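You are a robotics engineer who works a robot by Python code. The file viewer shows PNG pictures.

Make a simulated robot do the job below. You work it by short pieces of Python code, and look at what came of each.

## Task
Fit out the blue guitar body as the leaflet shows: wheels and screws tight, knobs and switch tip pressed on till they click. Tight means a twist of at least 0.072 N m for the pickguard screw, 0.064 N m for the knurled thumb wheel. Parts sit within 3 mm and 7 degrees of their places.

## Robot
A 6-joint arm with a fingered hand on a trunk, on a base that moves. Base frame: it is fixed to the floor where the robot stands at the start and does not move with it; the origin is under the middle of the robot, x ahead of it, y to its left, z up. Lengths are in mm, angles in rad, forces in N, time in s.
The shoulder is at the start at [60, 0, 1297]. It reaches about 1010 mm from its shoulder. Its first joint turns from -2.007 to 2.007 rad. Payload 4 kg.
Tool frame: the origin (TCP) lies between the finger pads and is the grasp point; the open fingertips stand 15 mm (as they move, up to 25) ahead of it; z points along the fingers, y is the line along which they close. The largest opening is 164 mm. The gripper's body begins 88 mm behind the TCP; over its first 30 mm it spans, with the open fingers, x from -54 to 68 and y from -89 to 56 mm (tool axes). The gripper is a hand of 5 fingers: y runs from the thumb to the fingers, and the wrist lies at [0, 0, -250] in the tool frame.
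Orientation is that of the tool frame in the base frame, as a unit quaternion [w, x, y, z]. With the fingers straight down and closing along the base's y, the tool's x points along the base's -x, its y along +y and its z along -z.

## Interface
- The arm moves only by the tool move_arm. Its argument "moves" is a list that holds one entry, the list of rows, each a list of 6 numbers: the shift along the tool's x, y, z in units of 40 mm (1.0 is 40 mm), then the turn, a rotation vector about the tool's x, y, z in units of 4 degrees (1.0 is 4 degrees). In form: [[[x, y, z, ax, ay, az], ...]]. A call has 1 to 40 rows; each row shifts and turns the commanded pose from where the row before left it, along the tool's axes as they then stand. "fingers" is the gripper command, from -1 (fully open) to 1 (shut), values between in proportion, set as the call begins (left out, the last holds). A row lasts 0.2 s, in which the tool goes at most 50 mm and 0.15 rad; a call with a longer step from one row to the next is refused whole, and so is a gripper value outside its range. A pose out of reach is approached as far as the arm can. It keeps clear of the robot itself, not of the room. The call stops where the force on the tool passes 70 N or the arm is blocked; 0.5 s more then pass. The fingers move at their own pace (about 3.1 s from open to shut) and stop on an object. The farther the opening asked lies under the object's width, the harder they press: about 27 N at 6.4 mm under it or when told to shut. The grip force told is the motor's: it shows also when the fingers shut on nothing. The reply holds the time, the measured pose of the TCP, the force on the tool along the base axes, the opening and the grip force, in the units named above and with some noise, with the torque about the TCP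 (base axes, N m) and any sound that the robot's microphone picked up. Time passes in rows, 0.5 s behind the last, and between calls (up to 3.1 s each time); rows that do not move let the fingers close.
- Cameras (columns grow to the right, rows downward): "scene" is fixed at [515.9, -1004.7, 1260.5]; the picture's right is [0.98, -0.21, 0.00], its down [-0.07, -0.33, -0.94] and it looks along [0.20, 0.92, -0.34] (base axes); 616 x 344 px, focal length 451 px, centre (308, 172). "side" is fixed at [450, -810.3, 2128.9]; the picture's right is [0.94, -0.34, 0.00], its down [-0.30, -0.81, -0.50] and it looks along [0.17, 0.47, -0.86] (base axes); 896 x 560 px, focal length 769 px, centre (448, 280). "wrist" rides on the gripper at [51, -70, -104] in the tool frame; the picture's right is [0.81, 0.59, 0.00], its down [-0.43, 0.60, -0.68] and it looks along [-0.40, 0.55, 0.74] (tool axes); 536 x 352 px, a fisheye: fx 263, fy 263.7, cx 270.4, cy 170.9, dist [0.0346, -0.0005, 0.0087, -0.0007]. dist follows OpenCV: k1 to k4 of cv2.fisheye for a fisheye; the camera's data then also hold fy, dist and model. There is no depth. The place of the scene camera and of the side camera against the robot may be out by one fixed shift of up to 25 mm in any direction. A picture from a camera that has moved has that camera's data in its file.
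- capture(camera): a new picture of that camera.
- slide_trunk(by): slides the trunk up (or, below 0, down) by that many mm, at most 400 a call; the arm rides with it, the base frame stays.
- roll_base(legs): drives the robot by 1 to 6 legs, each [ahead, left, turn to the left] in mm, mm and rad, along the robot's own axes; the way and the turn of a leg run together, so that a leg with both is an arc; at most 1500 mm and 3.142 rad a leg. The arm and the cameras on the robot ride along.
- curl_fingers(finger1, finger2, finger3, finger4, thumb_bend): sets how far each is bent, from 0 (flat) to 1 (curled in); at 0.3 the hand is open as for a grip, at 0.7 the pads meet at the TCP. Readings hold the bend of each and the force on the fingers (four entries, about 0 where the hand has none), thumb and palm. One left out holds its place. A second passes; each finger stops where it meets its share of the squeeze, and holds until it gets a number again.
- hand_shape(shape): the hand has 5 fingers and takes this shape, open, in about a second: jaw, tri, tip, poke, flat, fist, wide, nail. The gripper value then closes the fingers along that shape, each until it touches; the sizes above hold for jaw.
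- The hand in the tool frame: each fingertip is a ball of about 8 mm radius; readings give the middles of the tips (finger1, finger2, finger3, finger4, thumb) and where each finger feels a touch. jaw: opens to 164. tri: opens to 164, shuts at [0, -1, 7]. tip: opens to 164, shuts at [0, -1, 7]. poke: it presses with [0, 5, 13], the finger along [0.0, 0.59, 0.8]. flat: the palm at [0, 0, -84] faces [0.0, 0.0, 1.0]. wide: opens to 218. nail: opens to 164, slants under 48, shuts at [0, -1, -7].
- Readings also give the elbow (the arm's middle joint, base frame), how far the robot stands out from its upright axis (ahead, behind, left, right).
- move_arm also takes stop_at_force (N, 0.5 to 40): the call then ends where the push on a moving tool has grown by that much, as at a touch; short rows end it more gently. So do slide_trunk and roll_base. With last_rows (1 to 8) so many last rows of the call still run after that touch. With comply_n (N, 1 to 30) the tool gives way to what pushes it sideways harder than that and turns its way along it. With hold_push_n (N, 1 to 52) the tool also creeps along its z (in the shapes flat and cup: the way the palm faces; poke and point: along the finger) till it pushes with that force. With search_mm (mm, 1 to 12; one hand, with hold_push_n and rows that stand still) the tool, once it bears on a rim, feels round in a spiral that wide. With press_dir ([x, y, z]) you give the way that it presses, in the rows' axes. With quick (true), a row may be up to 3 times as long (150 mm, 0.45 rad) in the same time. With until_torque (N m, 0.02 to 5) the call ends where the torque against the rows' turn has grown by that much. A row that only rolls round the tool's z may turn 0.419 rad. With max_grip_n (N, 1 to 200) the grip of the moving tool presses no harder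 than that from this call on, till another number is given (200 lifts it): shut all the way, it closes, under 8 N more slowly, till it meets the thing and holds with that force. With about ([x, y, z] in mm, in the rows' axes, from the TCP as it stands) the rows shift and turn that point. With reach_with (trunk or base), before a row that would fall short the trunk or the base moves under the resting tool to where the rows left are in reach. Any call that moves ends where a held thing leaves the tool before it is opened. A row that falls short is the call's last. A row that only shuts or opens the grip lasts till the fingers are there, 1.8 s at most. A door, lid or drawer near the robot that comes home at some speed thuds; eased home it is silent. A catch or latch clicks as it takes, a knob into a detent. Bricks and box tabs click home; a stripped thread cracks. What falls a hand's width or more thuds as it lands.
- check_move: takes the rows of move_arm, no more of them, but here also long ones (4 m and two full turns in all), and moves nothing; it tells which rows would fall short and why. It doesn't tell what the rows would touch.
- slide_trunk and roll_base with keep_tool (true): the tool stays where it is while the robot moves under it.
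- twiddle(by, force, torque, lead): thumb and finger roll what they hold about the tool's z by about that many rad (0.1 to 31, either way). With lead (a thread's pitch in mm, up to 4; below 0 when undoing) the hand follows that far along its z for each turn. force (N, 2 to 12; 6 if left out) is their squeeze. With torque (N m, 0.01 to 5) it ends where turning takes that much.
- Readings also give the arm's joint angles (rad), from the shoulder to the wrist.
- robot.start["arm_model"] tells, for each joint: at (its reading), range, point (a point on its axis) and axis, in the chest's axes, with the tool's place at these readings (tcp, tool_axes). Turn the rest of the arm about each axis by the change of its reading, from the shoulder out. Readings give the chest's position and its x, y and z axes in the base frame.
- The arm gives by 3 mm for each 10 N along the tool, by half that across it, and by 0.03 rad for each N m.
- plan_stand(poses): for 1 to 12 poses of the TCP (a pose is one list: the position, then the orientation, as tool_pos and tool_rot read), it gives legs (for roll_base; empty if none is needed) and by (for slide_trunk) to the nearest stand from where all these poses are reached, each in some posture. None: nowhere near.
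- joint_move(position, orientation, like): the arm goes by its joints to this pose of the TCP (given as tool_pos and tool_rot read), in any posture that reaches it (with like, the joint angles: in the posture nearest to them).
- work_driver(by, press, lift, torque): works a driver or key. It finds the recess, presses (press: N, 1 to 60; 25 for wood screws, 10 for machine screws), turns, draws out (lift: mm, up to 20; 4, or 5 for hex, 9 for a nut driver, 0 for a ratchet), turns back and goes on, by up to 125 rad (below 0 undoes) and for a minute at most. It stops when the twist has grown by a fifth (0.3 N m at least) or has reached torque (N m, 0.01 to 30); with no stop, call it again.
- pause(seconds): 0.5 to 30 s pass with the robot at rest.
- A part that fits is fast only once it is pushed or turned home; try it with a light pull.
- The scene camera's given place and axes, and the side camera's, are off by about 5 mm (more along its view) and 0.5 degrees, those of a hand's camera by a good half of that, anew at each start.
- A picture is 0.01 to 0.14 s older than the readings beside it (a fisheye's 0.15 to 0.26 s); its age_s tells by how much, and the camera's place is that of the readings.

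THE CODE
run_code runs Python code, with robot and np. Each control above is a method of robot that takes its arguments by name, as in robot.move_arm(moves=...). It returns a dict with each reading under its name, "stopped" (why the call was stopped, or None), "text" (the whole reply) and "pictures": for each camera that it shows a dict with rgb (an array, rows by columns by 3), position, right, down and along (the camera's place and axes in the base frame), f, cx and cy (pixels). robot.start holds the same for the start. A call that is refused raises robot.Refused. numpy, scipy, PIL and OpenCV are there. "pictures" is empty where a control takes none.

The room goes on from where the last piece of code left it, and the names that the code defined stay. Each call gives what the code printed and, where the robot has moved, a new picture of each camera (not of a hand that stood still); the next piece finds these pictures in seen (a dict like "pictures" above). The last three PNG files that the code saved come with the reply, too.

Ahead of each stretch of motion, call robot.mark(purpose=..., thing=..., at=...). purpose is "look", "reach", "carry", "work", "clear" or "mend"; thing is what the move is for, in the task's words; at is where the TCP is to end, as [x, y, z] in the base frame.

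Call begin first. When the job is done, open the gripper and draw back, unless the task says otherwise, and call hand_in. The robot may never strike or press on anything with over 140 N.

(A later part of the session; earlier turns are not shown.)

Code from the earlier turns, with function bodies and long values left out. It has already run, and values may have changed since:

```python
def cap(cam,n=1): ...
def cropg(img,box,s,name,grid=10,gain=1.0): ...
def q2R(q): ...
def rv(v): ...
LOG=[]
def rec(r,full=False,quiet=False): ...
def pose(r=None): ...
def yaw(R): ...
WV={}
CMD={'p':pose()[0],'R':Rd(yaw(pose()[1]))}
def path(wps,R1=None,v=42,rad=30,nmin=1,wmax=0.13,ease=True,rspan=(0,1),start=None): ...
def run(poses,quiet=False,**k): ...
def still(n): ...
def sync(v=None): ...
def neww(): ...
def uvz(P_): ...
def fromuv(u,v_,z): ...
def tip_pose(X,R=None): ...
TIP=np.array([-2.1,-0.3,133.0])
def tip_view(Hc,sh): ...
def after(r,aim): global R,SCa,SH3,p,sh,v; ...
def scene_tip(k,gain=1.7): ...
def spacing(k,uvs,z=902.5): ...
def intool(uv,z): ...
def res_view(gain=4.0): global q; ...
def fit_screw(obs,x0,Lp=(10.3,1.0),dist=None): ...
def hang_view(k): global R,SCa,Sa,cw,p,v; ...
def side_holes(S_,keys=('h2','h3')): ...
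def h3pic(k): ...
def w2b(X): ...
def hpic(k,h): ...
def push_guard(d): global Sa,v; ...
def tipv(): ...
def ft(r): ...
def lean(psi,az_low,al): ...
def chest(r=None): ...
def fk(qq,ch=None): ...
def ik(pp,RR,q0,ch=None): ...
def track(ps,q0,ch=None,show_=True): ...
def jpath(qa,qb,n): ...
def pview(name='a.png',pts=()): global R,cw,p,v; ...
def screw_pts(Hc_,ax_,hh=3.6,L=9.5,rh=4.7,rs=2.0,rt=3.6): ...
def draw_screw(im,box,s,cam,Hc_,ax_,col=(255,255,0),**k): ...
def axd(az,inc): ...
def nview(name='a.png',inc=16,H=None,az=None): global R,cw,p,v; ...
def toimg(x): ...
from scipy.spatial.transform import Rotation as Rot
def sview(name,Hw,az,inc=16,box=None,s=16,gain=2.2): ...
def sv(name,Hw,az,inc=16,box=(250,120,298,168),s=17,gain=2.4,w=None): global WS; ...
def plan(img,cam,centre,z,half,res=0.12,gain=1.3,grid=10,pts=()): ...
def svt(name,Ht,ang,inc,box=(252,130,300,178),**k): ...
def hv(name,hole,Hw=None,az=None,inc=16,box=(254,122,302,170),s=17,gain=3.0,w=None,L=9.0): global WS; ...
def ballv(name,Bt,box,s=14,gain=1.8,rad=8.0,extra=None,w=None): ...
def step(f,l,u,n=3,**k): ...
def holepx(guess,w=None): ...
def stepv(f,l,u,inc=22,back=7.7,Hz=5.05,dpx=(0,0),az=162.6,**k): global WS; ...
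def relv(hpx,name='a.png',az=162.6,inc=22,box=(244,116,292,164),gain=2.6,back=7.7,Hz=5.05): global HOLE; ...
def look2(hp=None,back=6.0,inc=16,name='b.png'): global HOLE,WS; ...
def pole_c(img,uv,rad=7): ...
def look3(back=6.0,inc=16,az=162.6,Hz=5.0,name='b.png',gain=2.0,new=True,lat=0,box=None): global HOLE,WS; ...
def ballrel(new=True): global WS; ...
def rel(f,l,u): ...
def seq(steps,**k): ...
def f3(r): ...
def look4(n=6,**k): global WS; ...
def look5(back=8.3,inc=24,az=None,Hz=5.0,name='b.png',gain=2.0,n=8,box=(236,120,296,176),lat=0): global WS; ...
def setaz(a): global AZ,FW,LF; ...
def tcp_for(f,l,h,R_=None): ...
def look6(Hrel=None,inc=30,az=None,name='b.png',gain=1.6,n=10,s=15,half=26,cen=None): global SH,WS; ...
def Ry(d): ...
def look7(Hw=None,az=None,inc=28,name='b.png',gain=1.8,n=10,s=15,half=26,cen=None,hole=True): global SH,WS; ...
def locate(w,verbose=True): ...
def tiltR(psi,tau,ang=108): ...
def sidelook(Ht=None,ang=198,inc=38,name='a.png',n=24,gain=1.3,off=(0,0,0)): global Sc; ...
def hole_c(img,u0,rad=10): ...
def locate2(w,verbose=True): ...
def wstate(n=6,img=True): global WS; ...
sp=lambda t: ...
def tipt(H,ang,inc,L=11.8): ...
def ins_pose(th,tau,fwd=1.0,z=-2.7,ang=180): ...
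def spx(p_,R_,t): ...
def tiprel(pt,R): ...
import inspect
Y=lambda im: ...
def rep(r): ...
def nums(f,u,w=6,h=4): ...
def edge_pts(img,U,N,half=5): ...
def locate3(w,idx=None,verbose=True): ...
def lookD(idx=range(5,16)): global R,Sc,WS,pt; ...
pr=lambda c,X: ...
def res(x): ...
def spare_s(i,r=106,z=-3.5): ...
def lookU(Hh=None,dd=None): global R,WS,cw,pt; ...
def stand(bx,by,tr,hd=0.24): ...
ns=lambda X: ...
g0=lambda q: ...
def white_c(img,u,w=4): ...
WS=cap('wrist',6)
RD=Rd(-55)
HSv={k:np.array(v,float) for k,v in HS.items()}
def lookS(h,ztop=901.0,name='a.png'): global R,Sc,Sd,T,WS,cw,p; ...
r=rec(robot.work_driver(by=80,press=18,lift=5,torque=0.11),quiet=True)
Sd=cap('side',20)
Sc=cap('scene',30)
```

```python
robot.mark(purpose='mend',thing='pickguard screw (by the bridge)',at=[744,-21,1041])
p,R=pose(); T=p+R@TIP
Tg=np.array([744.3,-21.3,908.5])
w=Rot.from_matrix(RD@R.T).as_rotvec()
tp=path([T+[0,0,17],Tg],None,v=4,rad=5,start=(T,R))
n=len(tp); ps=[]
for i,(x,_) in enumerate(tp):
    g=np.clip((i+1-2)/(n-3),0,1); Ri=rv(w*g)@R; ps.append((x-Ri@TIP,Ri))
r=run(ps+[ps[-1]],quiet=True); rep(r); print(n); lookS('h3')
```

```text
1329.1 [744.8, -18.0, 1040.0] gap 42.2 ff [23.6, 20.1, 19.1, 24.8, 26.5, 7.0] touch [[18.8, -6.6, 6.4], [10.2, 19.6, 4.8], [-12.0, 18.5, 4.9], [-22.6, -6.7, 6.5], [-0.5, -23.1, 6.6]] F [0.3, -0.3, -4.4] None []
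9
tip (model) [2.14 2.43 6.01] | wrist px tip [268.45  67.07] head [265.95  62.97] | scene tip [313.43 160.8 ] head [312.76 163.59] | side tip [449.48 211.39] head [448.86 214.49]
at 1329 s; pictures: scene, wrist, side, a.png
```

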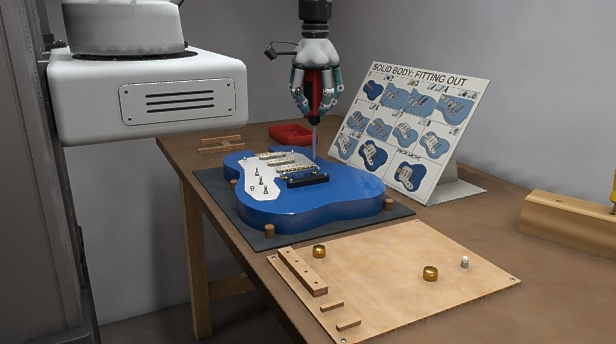

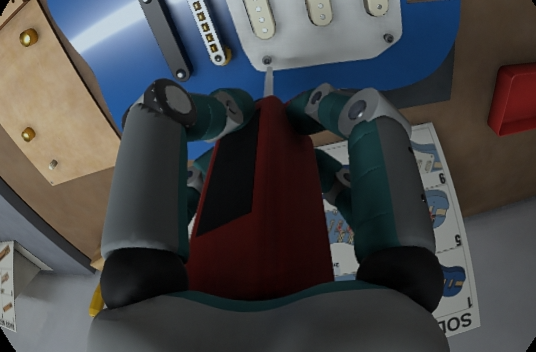

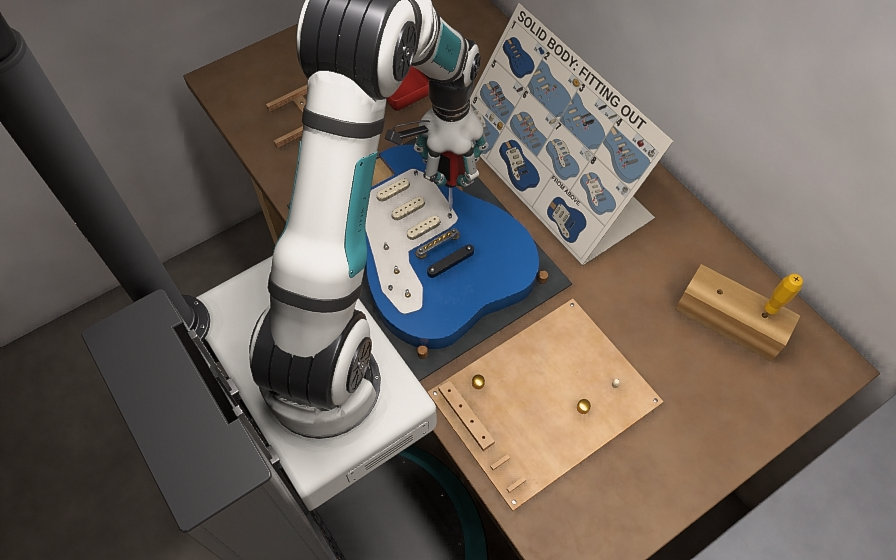

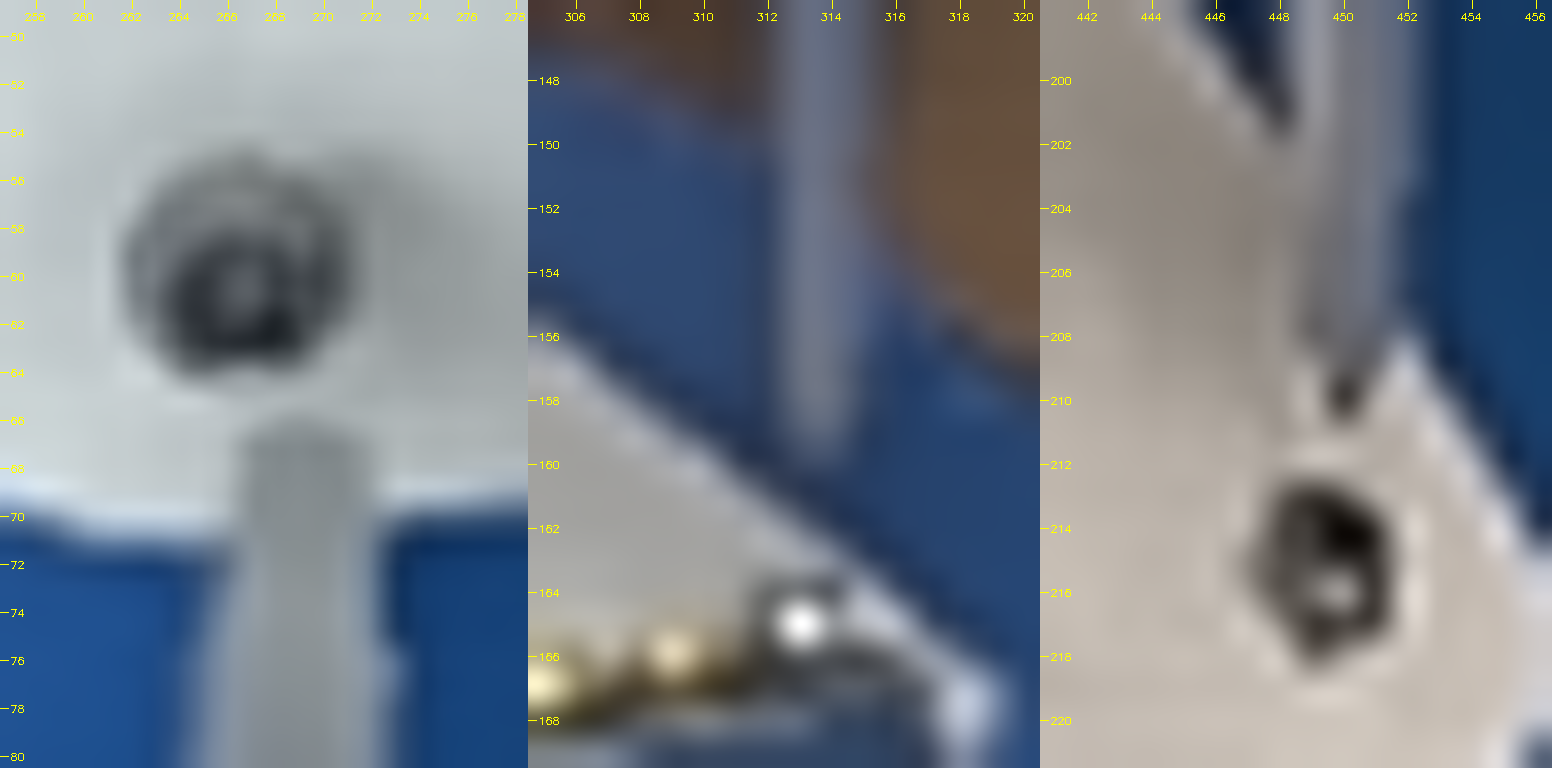

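```python
def nud(dx,dy,dz,n=3,hold=2,**k):
    p0=CMD['p'].copy(); ps=[(p0+np.array([dx,dy,dz])*(i+1)/n,CMD['R']) for i in range(n)]
    r=run(ps+[ps[-1]]*hold,quiet=True,**k)
    print(r['t'],r['tool_pos'],'F',r['wrist_force'],'M',r['wrist_torque'],'palm',r['finger forces'][5],r['stopped'],[l for l in r['text'].split('\n') if any(w in l for w in('sound','hear','mean','went'))]); return r
r=nud(-2.2,-2.6,-4.0); lookS('h3')
```

```text
1330.3 [742.4, -22.3, 1036.8] F [0.3, 0.0, -3.2] M [0.04, 0.02, -0.01] palm 6.9 None ['mean force: [-0.2, -0.23, -3.09]']
tip (model) [-0.26 -1.87  2.81] | wrist px tip [268.45  67.07] head [270.45  66.3 ] | scene tip [312.84 162.72] head [312.76 163.59] | side tip [449.07 214.44] head [448.86 214.49]
at 1330 s; pictures: scene, wrist, side, a.png
```

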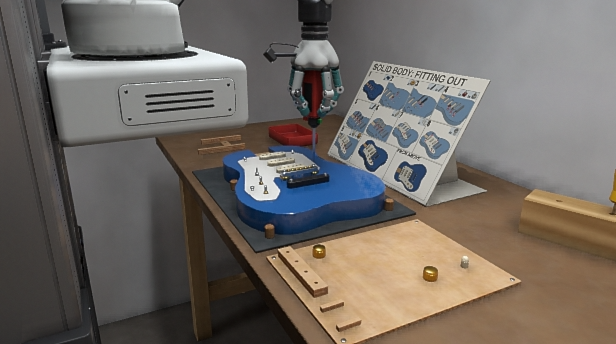

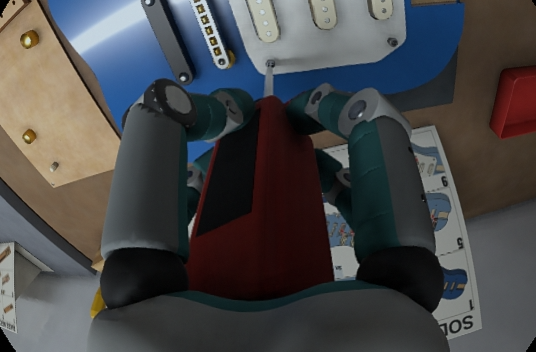

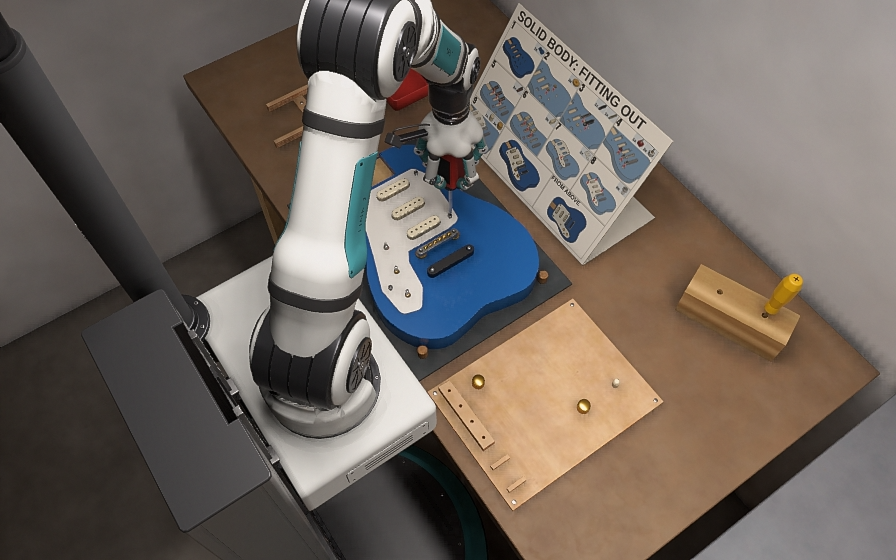

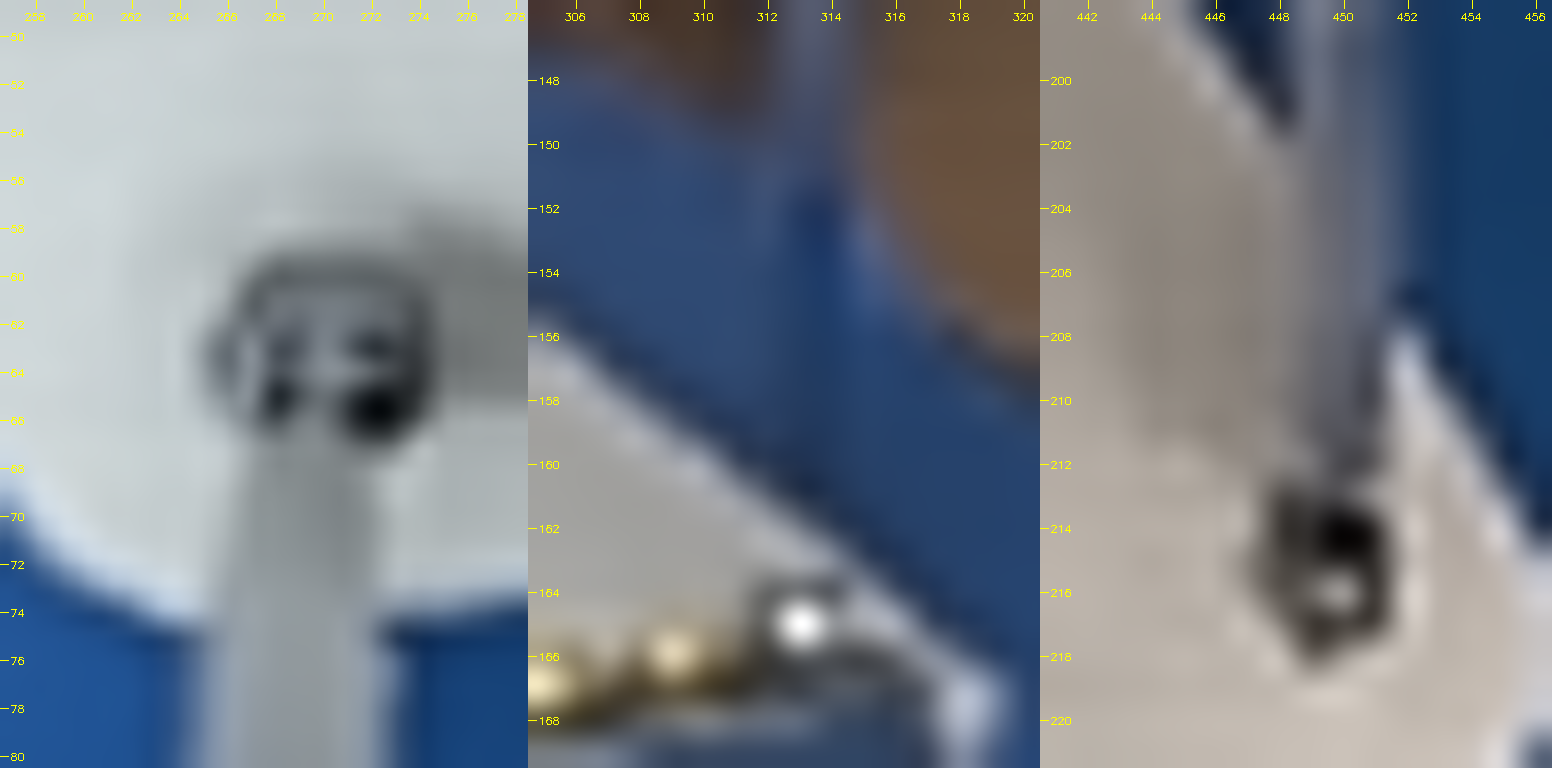

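```python
robot.mark(purpose='work',thing='pickguard screw (by the bridge)',at=[742,-22,1027])
p0=CMD['p'].copy()
ps=[(p0+np.array([-0.5*min(i/2,1),0.3*min(i/2,1),-1.0*i]),CMD['R']) for i in range(1,10)]
r=run(ps,quiet=True,stop_at_force=3); rep(r); print(p0,CMD['p'])
lookS('h3')
```

```text
1333.0 [742.8, -20.2, 1029.2] gap 42.2 ff [23.9, 20.0, 18.9, 24.5, 26.4, 7.1] touch [[18.1, -5.3, 5.7], [10.6, 19.0, 5.6], [-11.8, 19.1, 4.7], [-23.1, -7.0, 5.9], [0.3, -22.6, 6.2]] F [-0.5, 1.4, -1.8] stopped in row 9: the force on the tool changed by as much as was asked; the commanded pose now lies on the row's line, as far along as the tool got []
[ 741.14  -22.01 1037.5 ] [ 742.8  -20.2 1029.2]
tip (model) [ 0.26  0.46 -4.79] | wrist px tip [268.45  67.07] head [267.9   68.57] | scene tip [312.81 165.43] head [312.76 163.59] | side tip [448.89 215.69] head [448.86 214.49]
at 1333 s; pictures: scene, wrist, side, a.png
```

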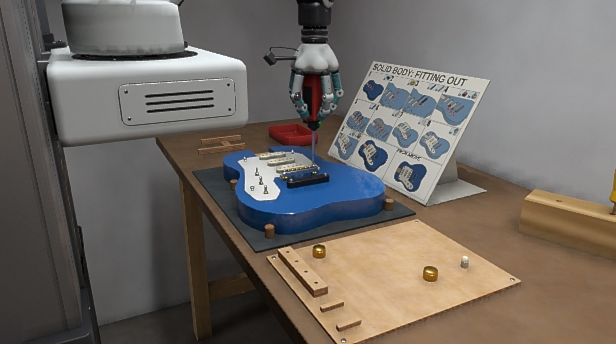

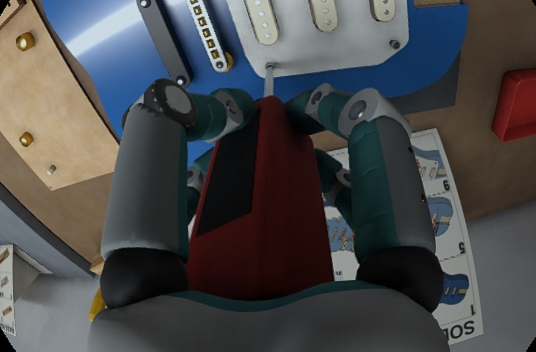

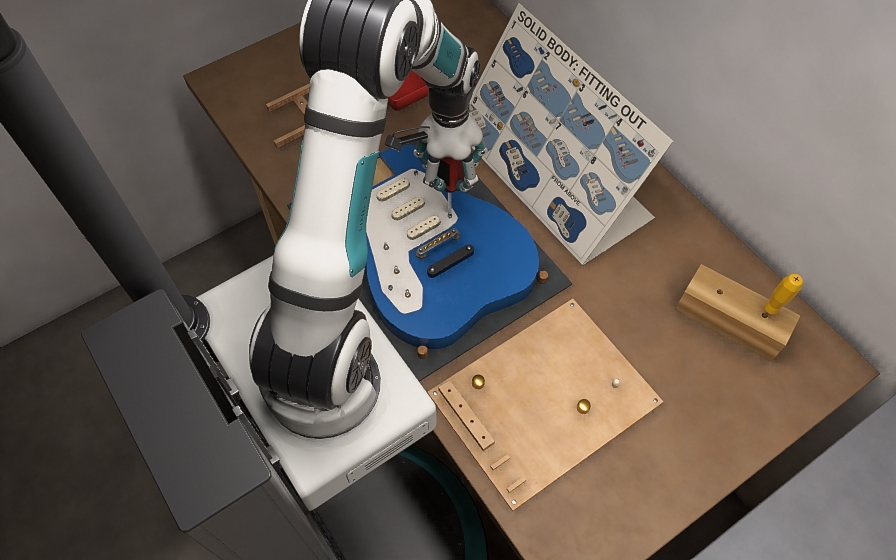

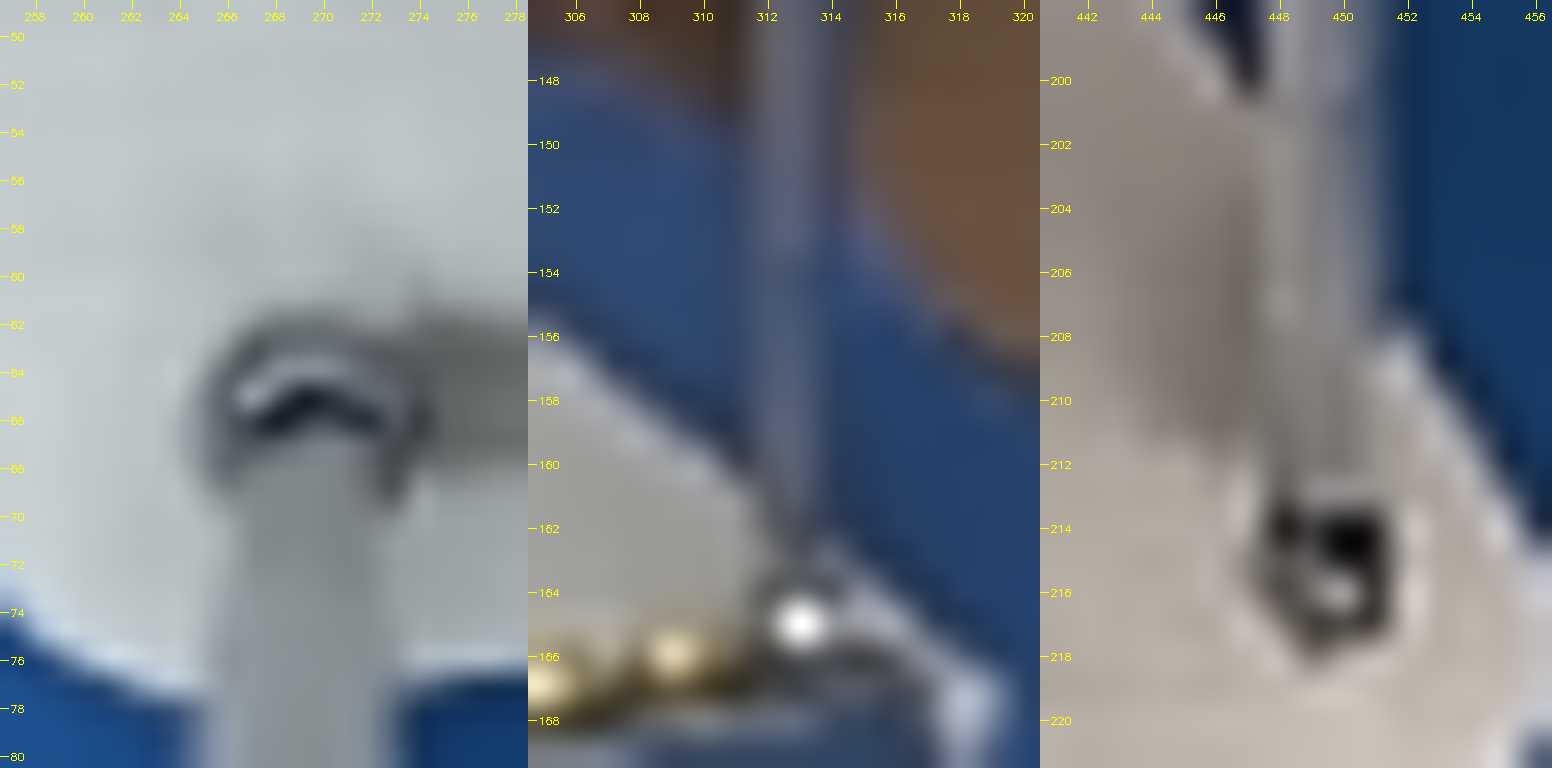

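```python
CMD['p']=p0+np.array([-0.5,0.3,-8.5])
r=run(still(8),quiet=True,hold_push_n=15); print(r['text'])
lookS('h3')
```

```text
t: 1334.7
tool_pos: [743.5, -19.9, 1028.4]
tool_rot: [0.0, 0.462, 0.887, -0.002]
wrist_force: [-1.3, -0.2, 10.4]
mean force: [-1.2, 0.12, 9.14]
wrist_torque: [-0.07, 0.07, 0.03]
finger_gap: 42.5
finger_force: 26.4
shape: jaw
bend: [0.63, 0.62, 0.62, 0.6, 0.6]
finger forces: [24.3, 20.8, 18.9, 24.8, 27.8, 10.8]
fingertips: [[23.9, -5.4, 5.3], [11.5, 22.5, 5.1], [-12.0, 24.2, 3.9], [-27.1, -8.1, 5.6], [-0.6, -29.0, 5.3]]
touch: [[18.6, -6.4, 6.4], [11.3, 18.0, 4.7], [-11.6, 18.6, 4.0], [-23.2, -7.0, 6.3], [0.0, -22.6, 5.2]]
joint angles: [-0.627, 0.56, 0.0, 1.927, 0.005, 0.658, 0.271]
elbow: [569.7, -235.8, 1572.7]
joints allow a turn about the tool's z of: [2.618, -3.142]
trunk travel left (down, up): [-825.0, 165.0]
robot x, y, heading: [371.9, -423.2, 0.259]
stands out: [534.0, 335.0, 354.0, 317.0]
chest position: [372.1, -420.6, 1297.3]
chest axes: [[0.9668, 0.2554, -0.0005], [-0.2554, 0.9668, -0.0016], [0.0001, 0.0016, 1.0]]
tip (model) [ 0.96  0.76 -5.59] | wrist px tip [268.45  67.07] head [267.55  68.17] | scene tip [313.07 165.69] head [312.76 163.59] | side tip [449.18 215.7 ] head [448.86 214.49]
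at 1340 s; pictures: scene, wrist, side, a.png
```

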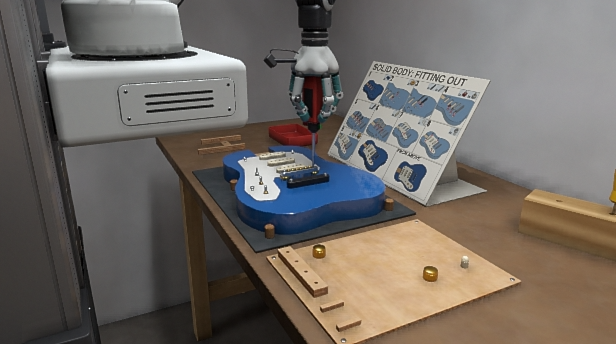

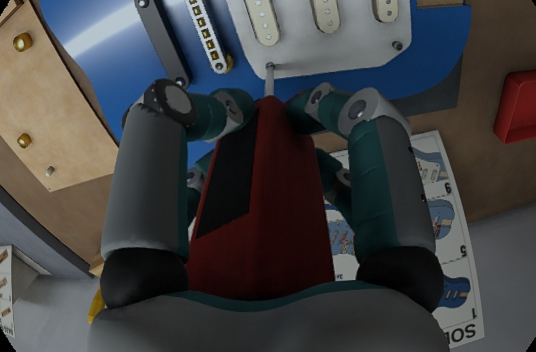

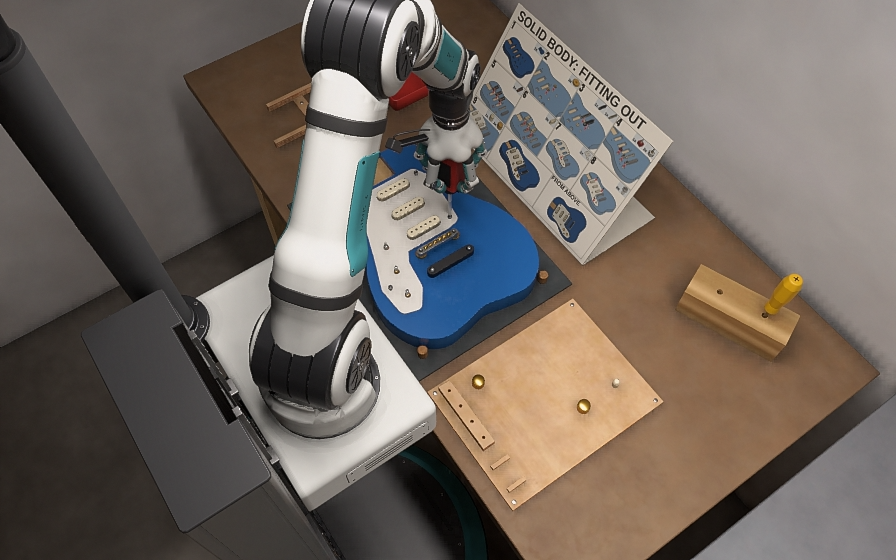

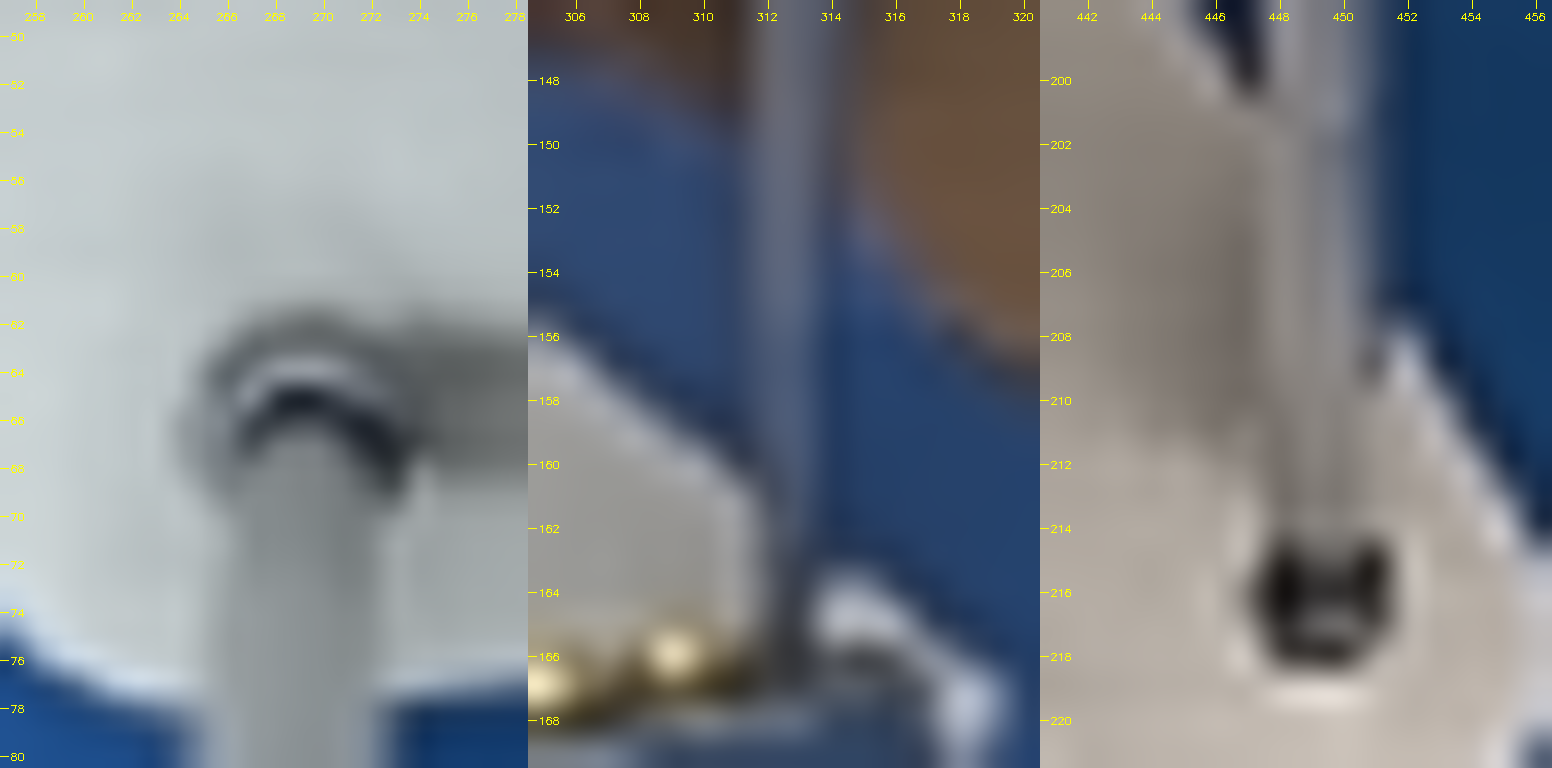

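```python
for q in (WS,Sc,Sd): print(q['r'].get('t'),q['r'].get('tool_pos'),q['r'].get('wrist_force'),q['r'].get('wrist_torque'))
c=robot.capture(camera='wrist'); print(c['text'])
```

```text
None None None None
None None None None
None None None None
taken
at 1342 s; pictures: none, as the robot has not moved
```

```python
r=rec(robot.pause(seconds=0.5),quiet=True); print(r['text'])
```

```text
t: 1345.0
tool_pos: [743.3, -21.6, 1024.7]
tool_rot: [-0.002, 0.46, 0.888, -0.001]
wrist_force: [-0.4, -0.1, 5.4]
mean force: [-0.04, 0.54, 5.4]
wrist_torque: [0.06, -0.02, 0.41]
finger_gap: 41.9
finger_force: 27.1
shape: jaw
bend: [0.62, 0.63, 0.63, 0.61, 0.6]
finger forces: [26.2, 20.8, 19.2, 22.9, 28.8, 10.8]
fingertips: [[23.9, -5.6, 6.5], [11.0, 22.1, 4.8], [-7.1, 23.7, 3.0], [-27.0, -4.3, 6.1], [-0.6, -29.0, 5.3]]
touch: [[18.5, -5.7, 5.6], [10.5, 18.4, 4.6], [-8.0, 20.5, 4.0], [-23.3, -3.7, 6.0], [0.4, -22.8, 5.8]]
joint angles: [-0.625, 0.564, 0.0, 1.93, 0.003, 0.649, 0.265]
elbow: [567.9, -236.3, 1575.3]
trunk travel left (down, up): [-825.0, 165.0]
robot x, y, heading: [371.9, -423.2, 0.259]
stands out: [534.0, 335.0, 353.0, 317.0]
chest position: [372.6, -420.1, 1297.3]
chest axes: [[0.9668, 0.2554, -0.001], [-0.2554, 0.9668, -0.0019], [0.0005, 0.0021, 1.0]]
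at 1345 s; pictures: scene, wrist, side
```

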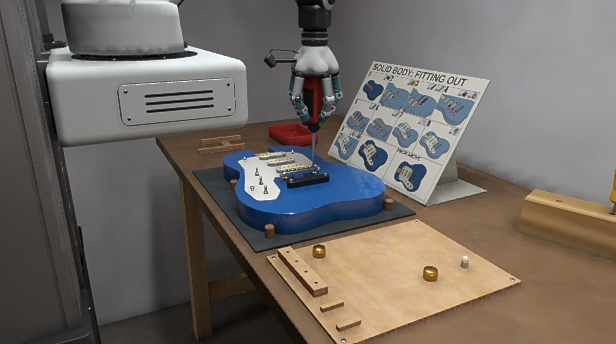

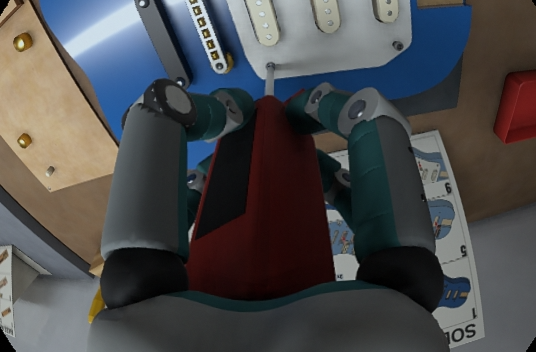

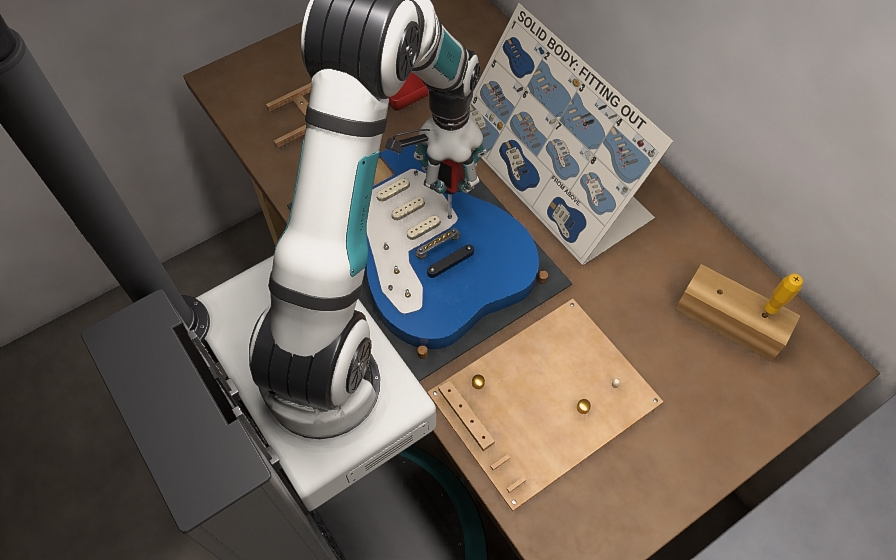

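```python
robot.mark(purpose='clear',thing='pickguard screw (by the bridge)',at=[743,-21,1040])
r=rec(robot.move_arm(moves=[[[0,0,-0.15,0,0,0],[0,0,-0.15,0,0,0],[0,0,-0.12,0,0,0],[0,0,0,0,0,0],[0,0,0,0,0,0]]]),quiet=True); print(r['text'])
CMD['p']=pose()[0]
lookS('h3',ztop=896.5)
```

```text
t: 1346.4
tool_pos: [742.1, -22.5, 1037.7]
tool_rot: [0.0, 0.461, 0.887, -0.001]
wrist_force: [0.6, -0.3, -4.0]
mean force: [0.17, -0.21, -2.78]
wrist_torque: [0.01, 0.0, 0.02]
finger_gap: 41.9
finger_force: 26.8
shape: jaw
bend: [0.62, 0.63, 0.64, 0.61, 0.6]
finger forces: [24.9, 20.7, 17.8, 23.5, 28.0, 8.3]
fingertips: [[23.9, -5.6, 6.5], [9.9, 23.0, 5.1], [-7.1, 23.7, 3.0], [-27.0, -4.3, 6.1], [-0.6, -29.0, 5.3]]
touch: [[19.7, -5.9, 6.4], [9.9, 17.9, 4.6], [-7.7, 18.8, 3.2], [-23.5, -4.1, 5.9], [-0.1, -22.7, 5.4]]
joint angles: [-0.628, 0.531, 0.0, 1.939, 0.0, 0.674, 0.276]
elbow: [562.1, -246.6, 1584.1]
joints allow a turn about the tool's z of: [2.618, -3.142]
trunk travel left (down, up): [-825.0, 165.0]
robot x, y, heading: [371.9, -423.2, 0.259]
stands out: [531.0, 335.0, 353.0, 317.0]
chest position: [372.0, -419.5, 1296.7]
chest axes: [[0.9668, 0.2554, -0.0014], [-0.2554, 0.9668, -0.0021], [0.0008, 0.0024, 1.0]]
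tip (model) [-0.31 -1.6   8.2 ] | wrist px tip [268.45  67.07] head [270.17  64.49] | scene tip [312.8  162.32] head [312.75 165.39] | side tip [449.   214.07] head [448.85 215.83]
at 1346 s; pictures: scene, wrist, side, a.png
```

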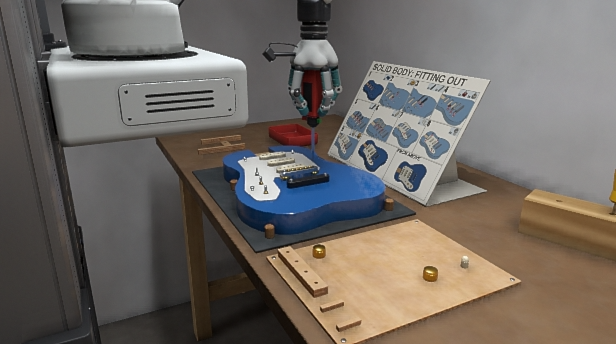

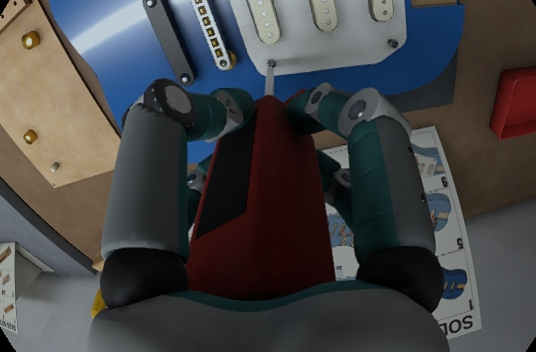

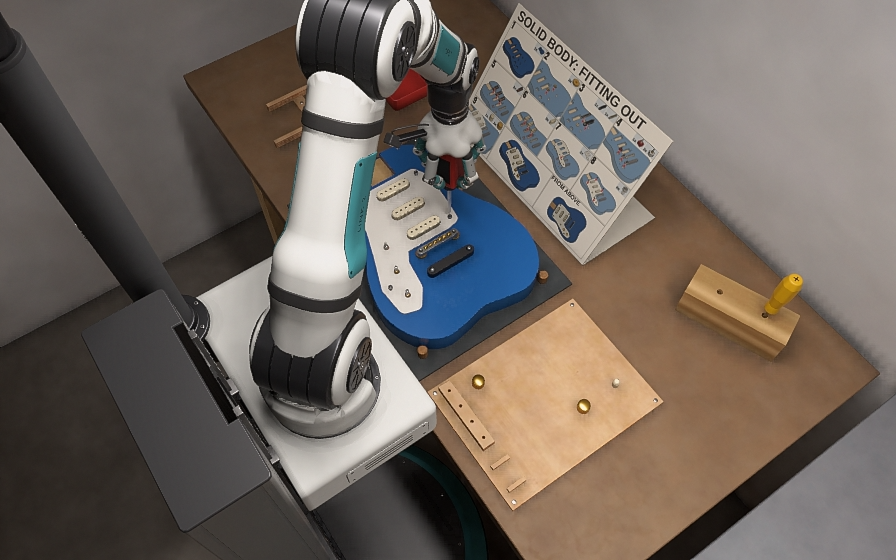

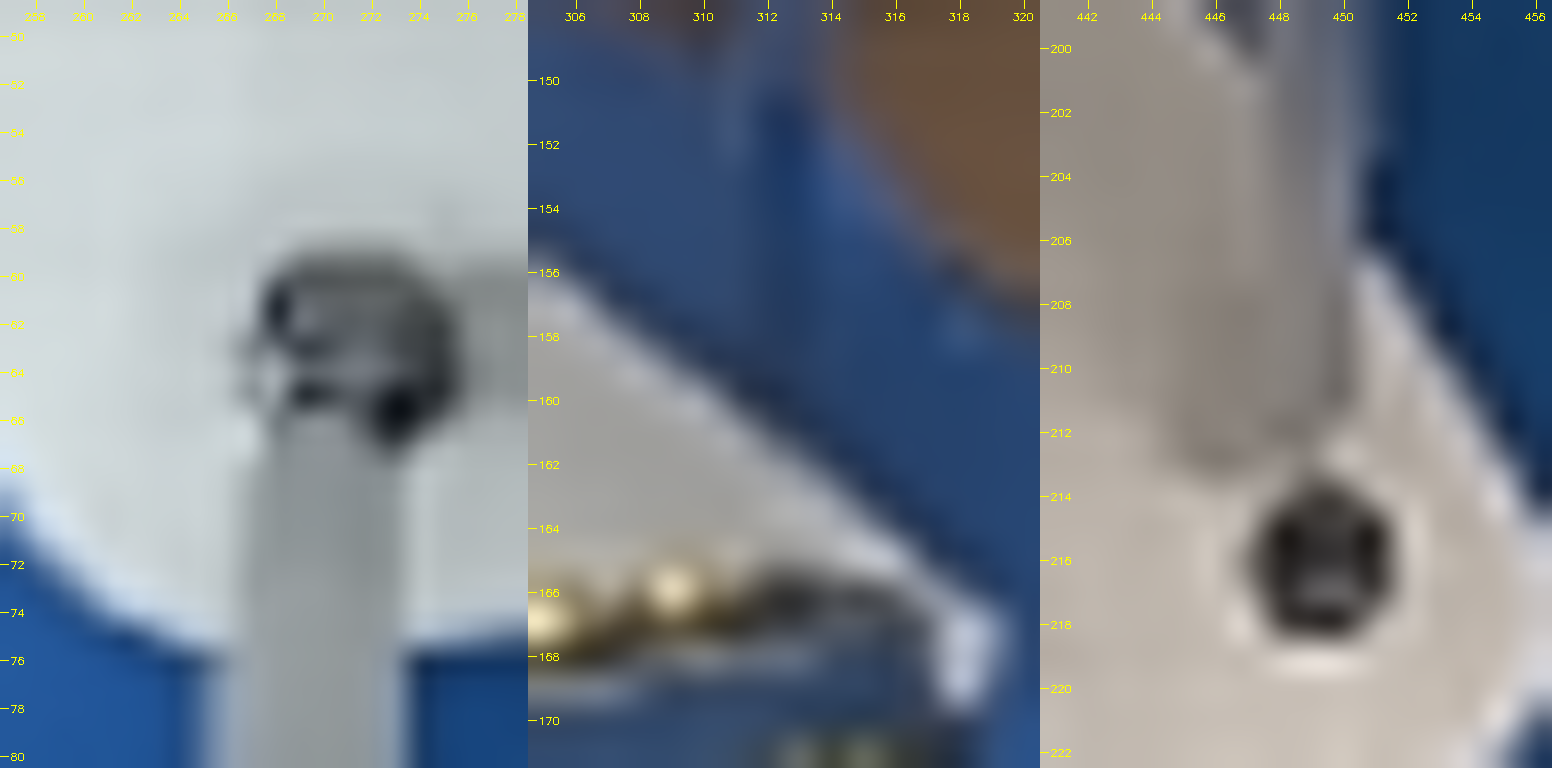

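```python
TIP=TIP+RD.T@np.array([0,1.5,0]); TIP[2]=131.5; print(TIP)
def goto_screw(h,off=(0,0),ztip=908.5,zup=916):
    tgt=tip_pose(np.r_[HSv[h][:2]+np.array(off),ztip]); p0=CMD['p'].copy(); zc=tgt[2]+zup-ztip
    ps=path([[p0[0],p0[1],max(zc,p0[2])],[tgt[0],tgt[1],zc],tgt],RD,v=24,rad=12)
    r=run(ps+[ps[-1]]*2,quiet=True); rep(r); return r
robot.mark(purpose='carry',thing='red electric driver, to the pickguard screw by the neck pickup',at=[715,97,1040])
goto_screw('h2',off=(0,0.3)); lookS('h2')
```

```text
[ -0.87   0.56 131.5 ]
1348.5 [716.1, 97.9, 1041.6] gap 41.9 ff [25.4, 21.3, 17.5, 23.3, 28.6, 7.8] touch [[18.7, -6.4, 6.1], [10.0, 17.7, 5.2], [-7.8, 19.0, 2.9], [-23.0, -4.3, 6.5], [0.3, -24.3, 6.0]] F [-0.7, -0.3, -1.6] None []
tip (model) [1.13 1.14 9.1 ] | wrist px tip [270.04  67.58] head [268.82  63.34] | scene tip [292.34 146.25] head [292.03 149.76] | side tip [415.23 168.19] head [415.03 171.64]
at 1349 s; pictures: scene, wrist, side, a.png
```

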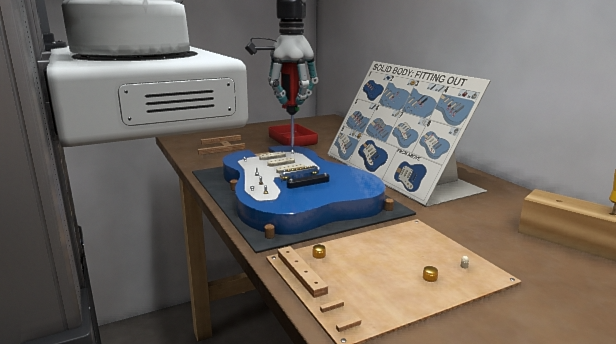

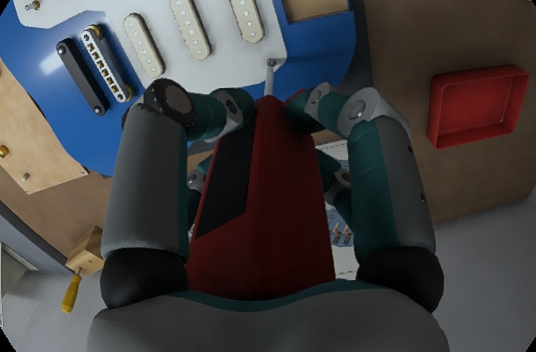

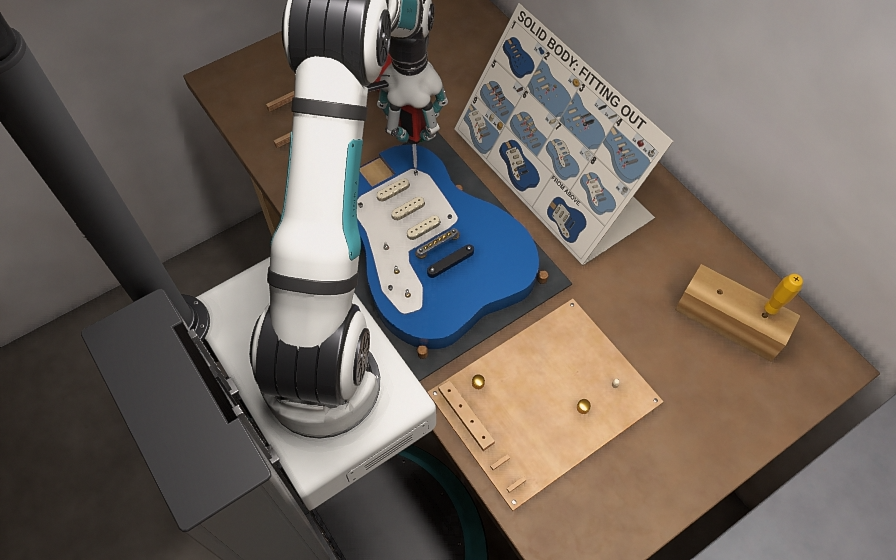

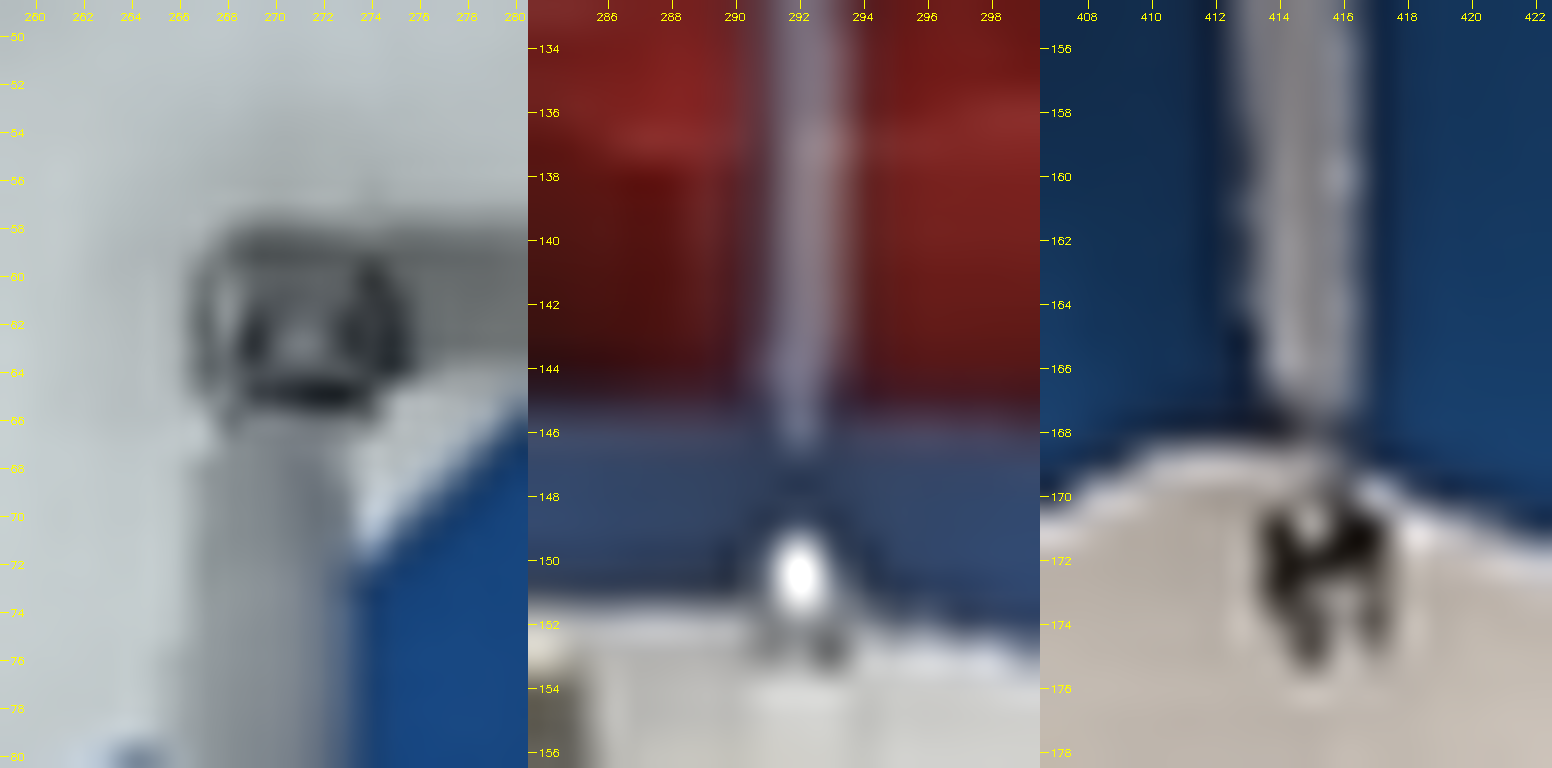

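```python
robot.mark(purpose='work',thing='pickguard screw (by the neck pickup)',at=[716,97,1025])
def touch(dx,dy,depth=15,fast=0):
    global PT0
    p0=CMD['p'].copy(); zs=list(np.arange(2,fast+.1,2))+list(np.arange(fast+1,depth+.1,1.0))
    ps=[(p0+np.array([dx*min(z/4,1),dy*min(z/4,1),-z]),CMD['R']) for z in zs]
    r=run(ps,quiet=True,stop_at_force=3); rep(r); PT0=p0+[dx,dy,0]
    if r['stopped']: CMD['p']=np.array([PT0[0],PT0[1],pose()[0][2]])
    return r
touch(0.4,0.8,16,6); lookS('h2')
```

```text
1351.3 [717.2, 97.9, 1029.6] gap 41.9 ff [26.8, 21.7, 17.6, 22.4, 29.6, 8.0] touch [[18.5, -6.1, 5.8], [9.3, 17.7, 5.2], [-7.7, 19.2, 3.6], [-22.9, -4.1, 6.4], [0.8, -24.1, 5.6]] F [-0.6, 0.4, -1.4] stopped in row 11: the force on the tool changed by as much as was asked; the commanded pose now lies on the row's line, as far along as the tool got []
tip (model) [ 2.1  0.9 -2.9] | wrist px tip [270.04  67.58] head [269.01  66.56] | scene tip [292.77 150.68] head [292.03 149.76] | side tip [415.94 171.91] head [415.03 171.64]
at 1351 s; pictures: scene, wrist, side, a.png
```

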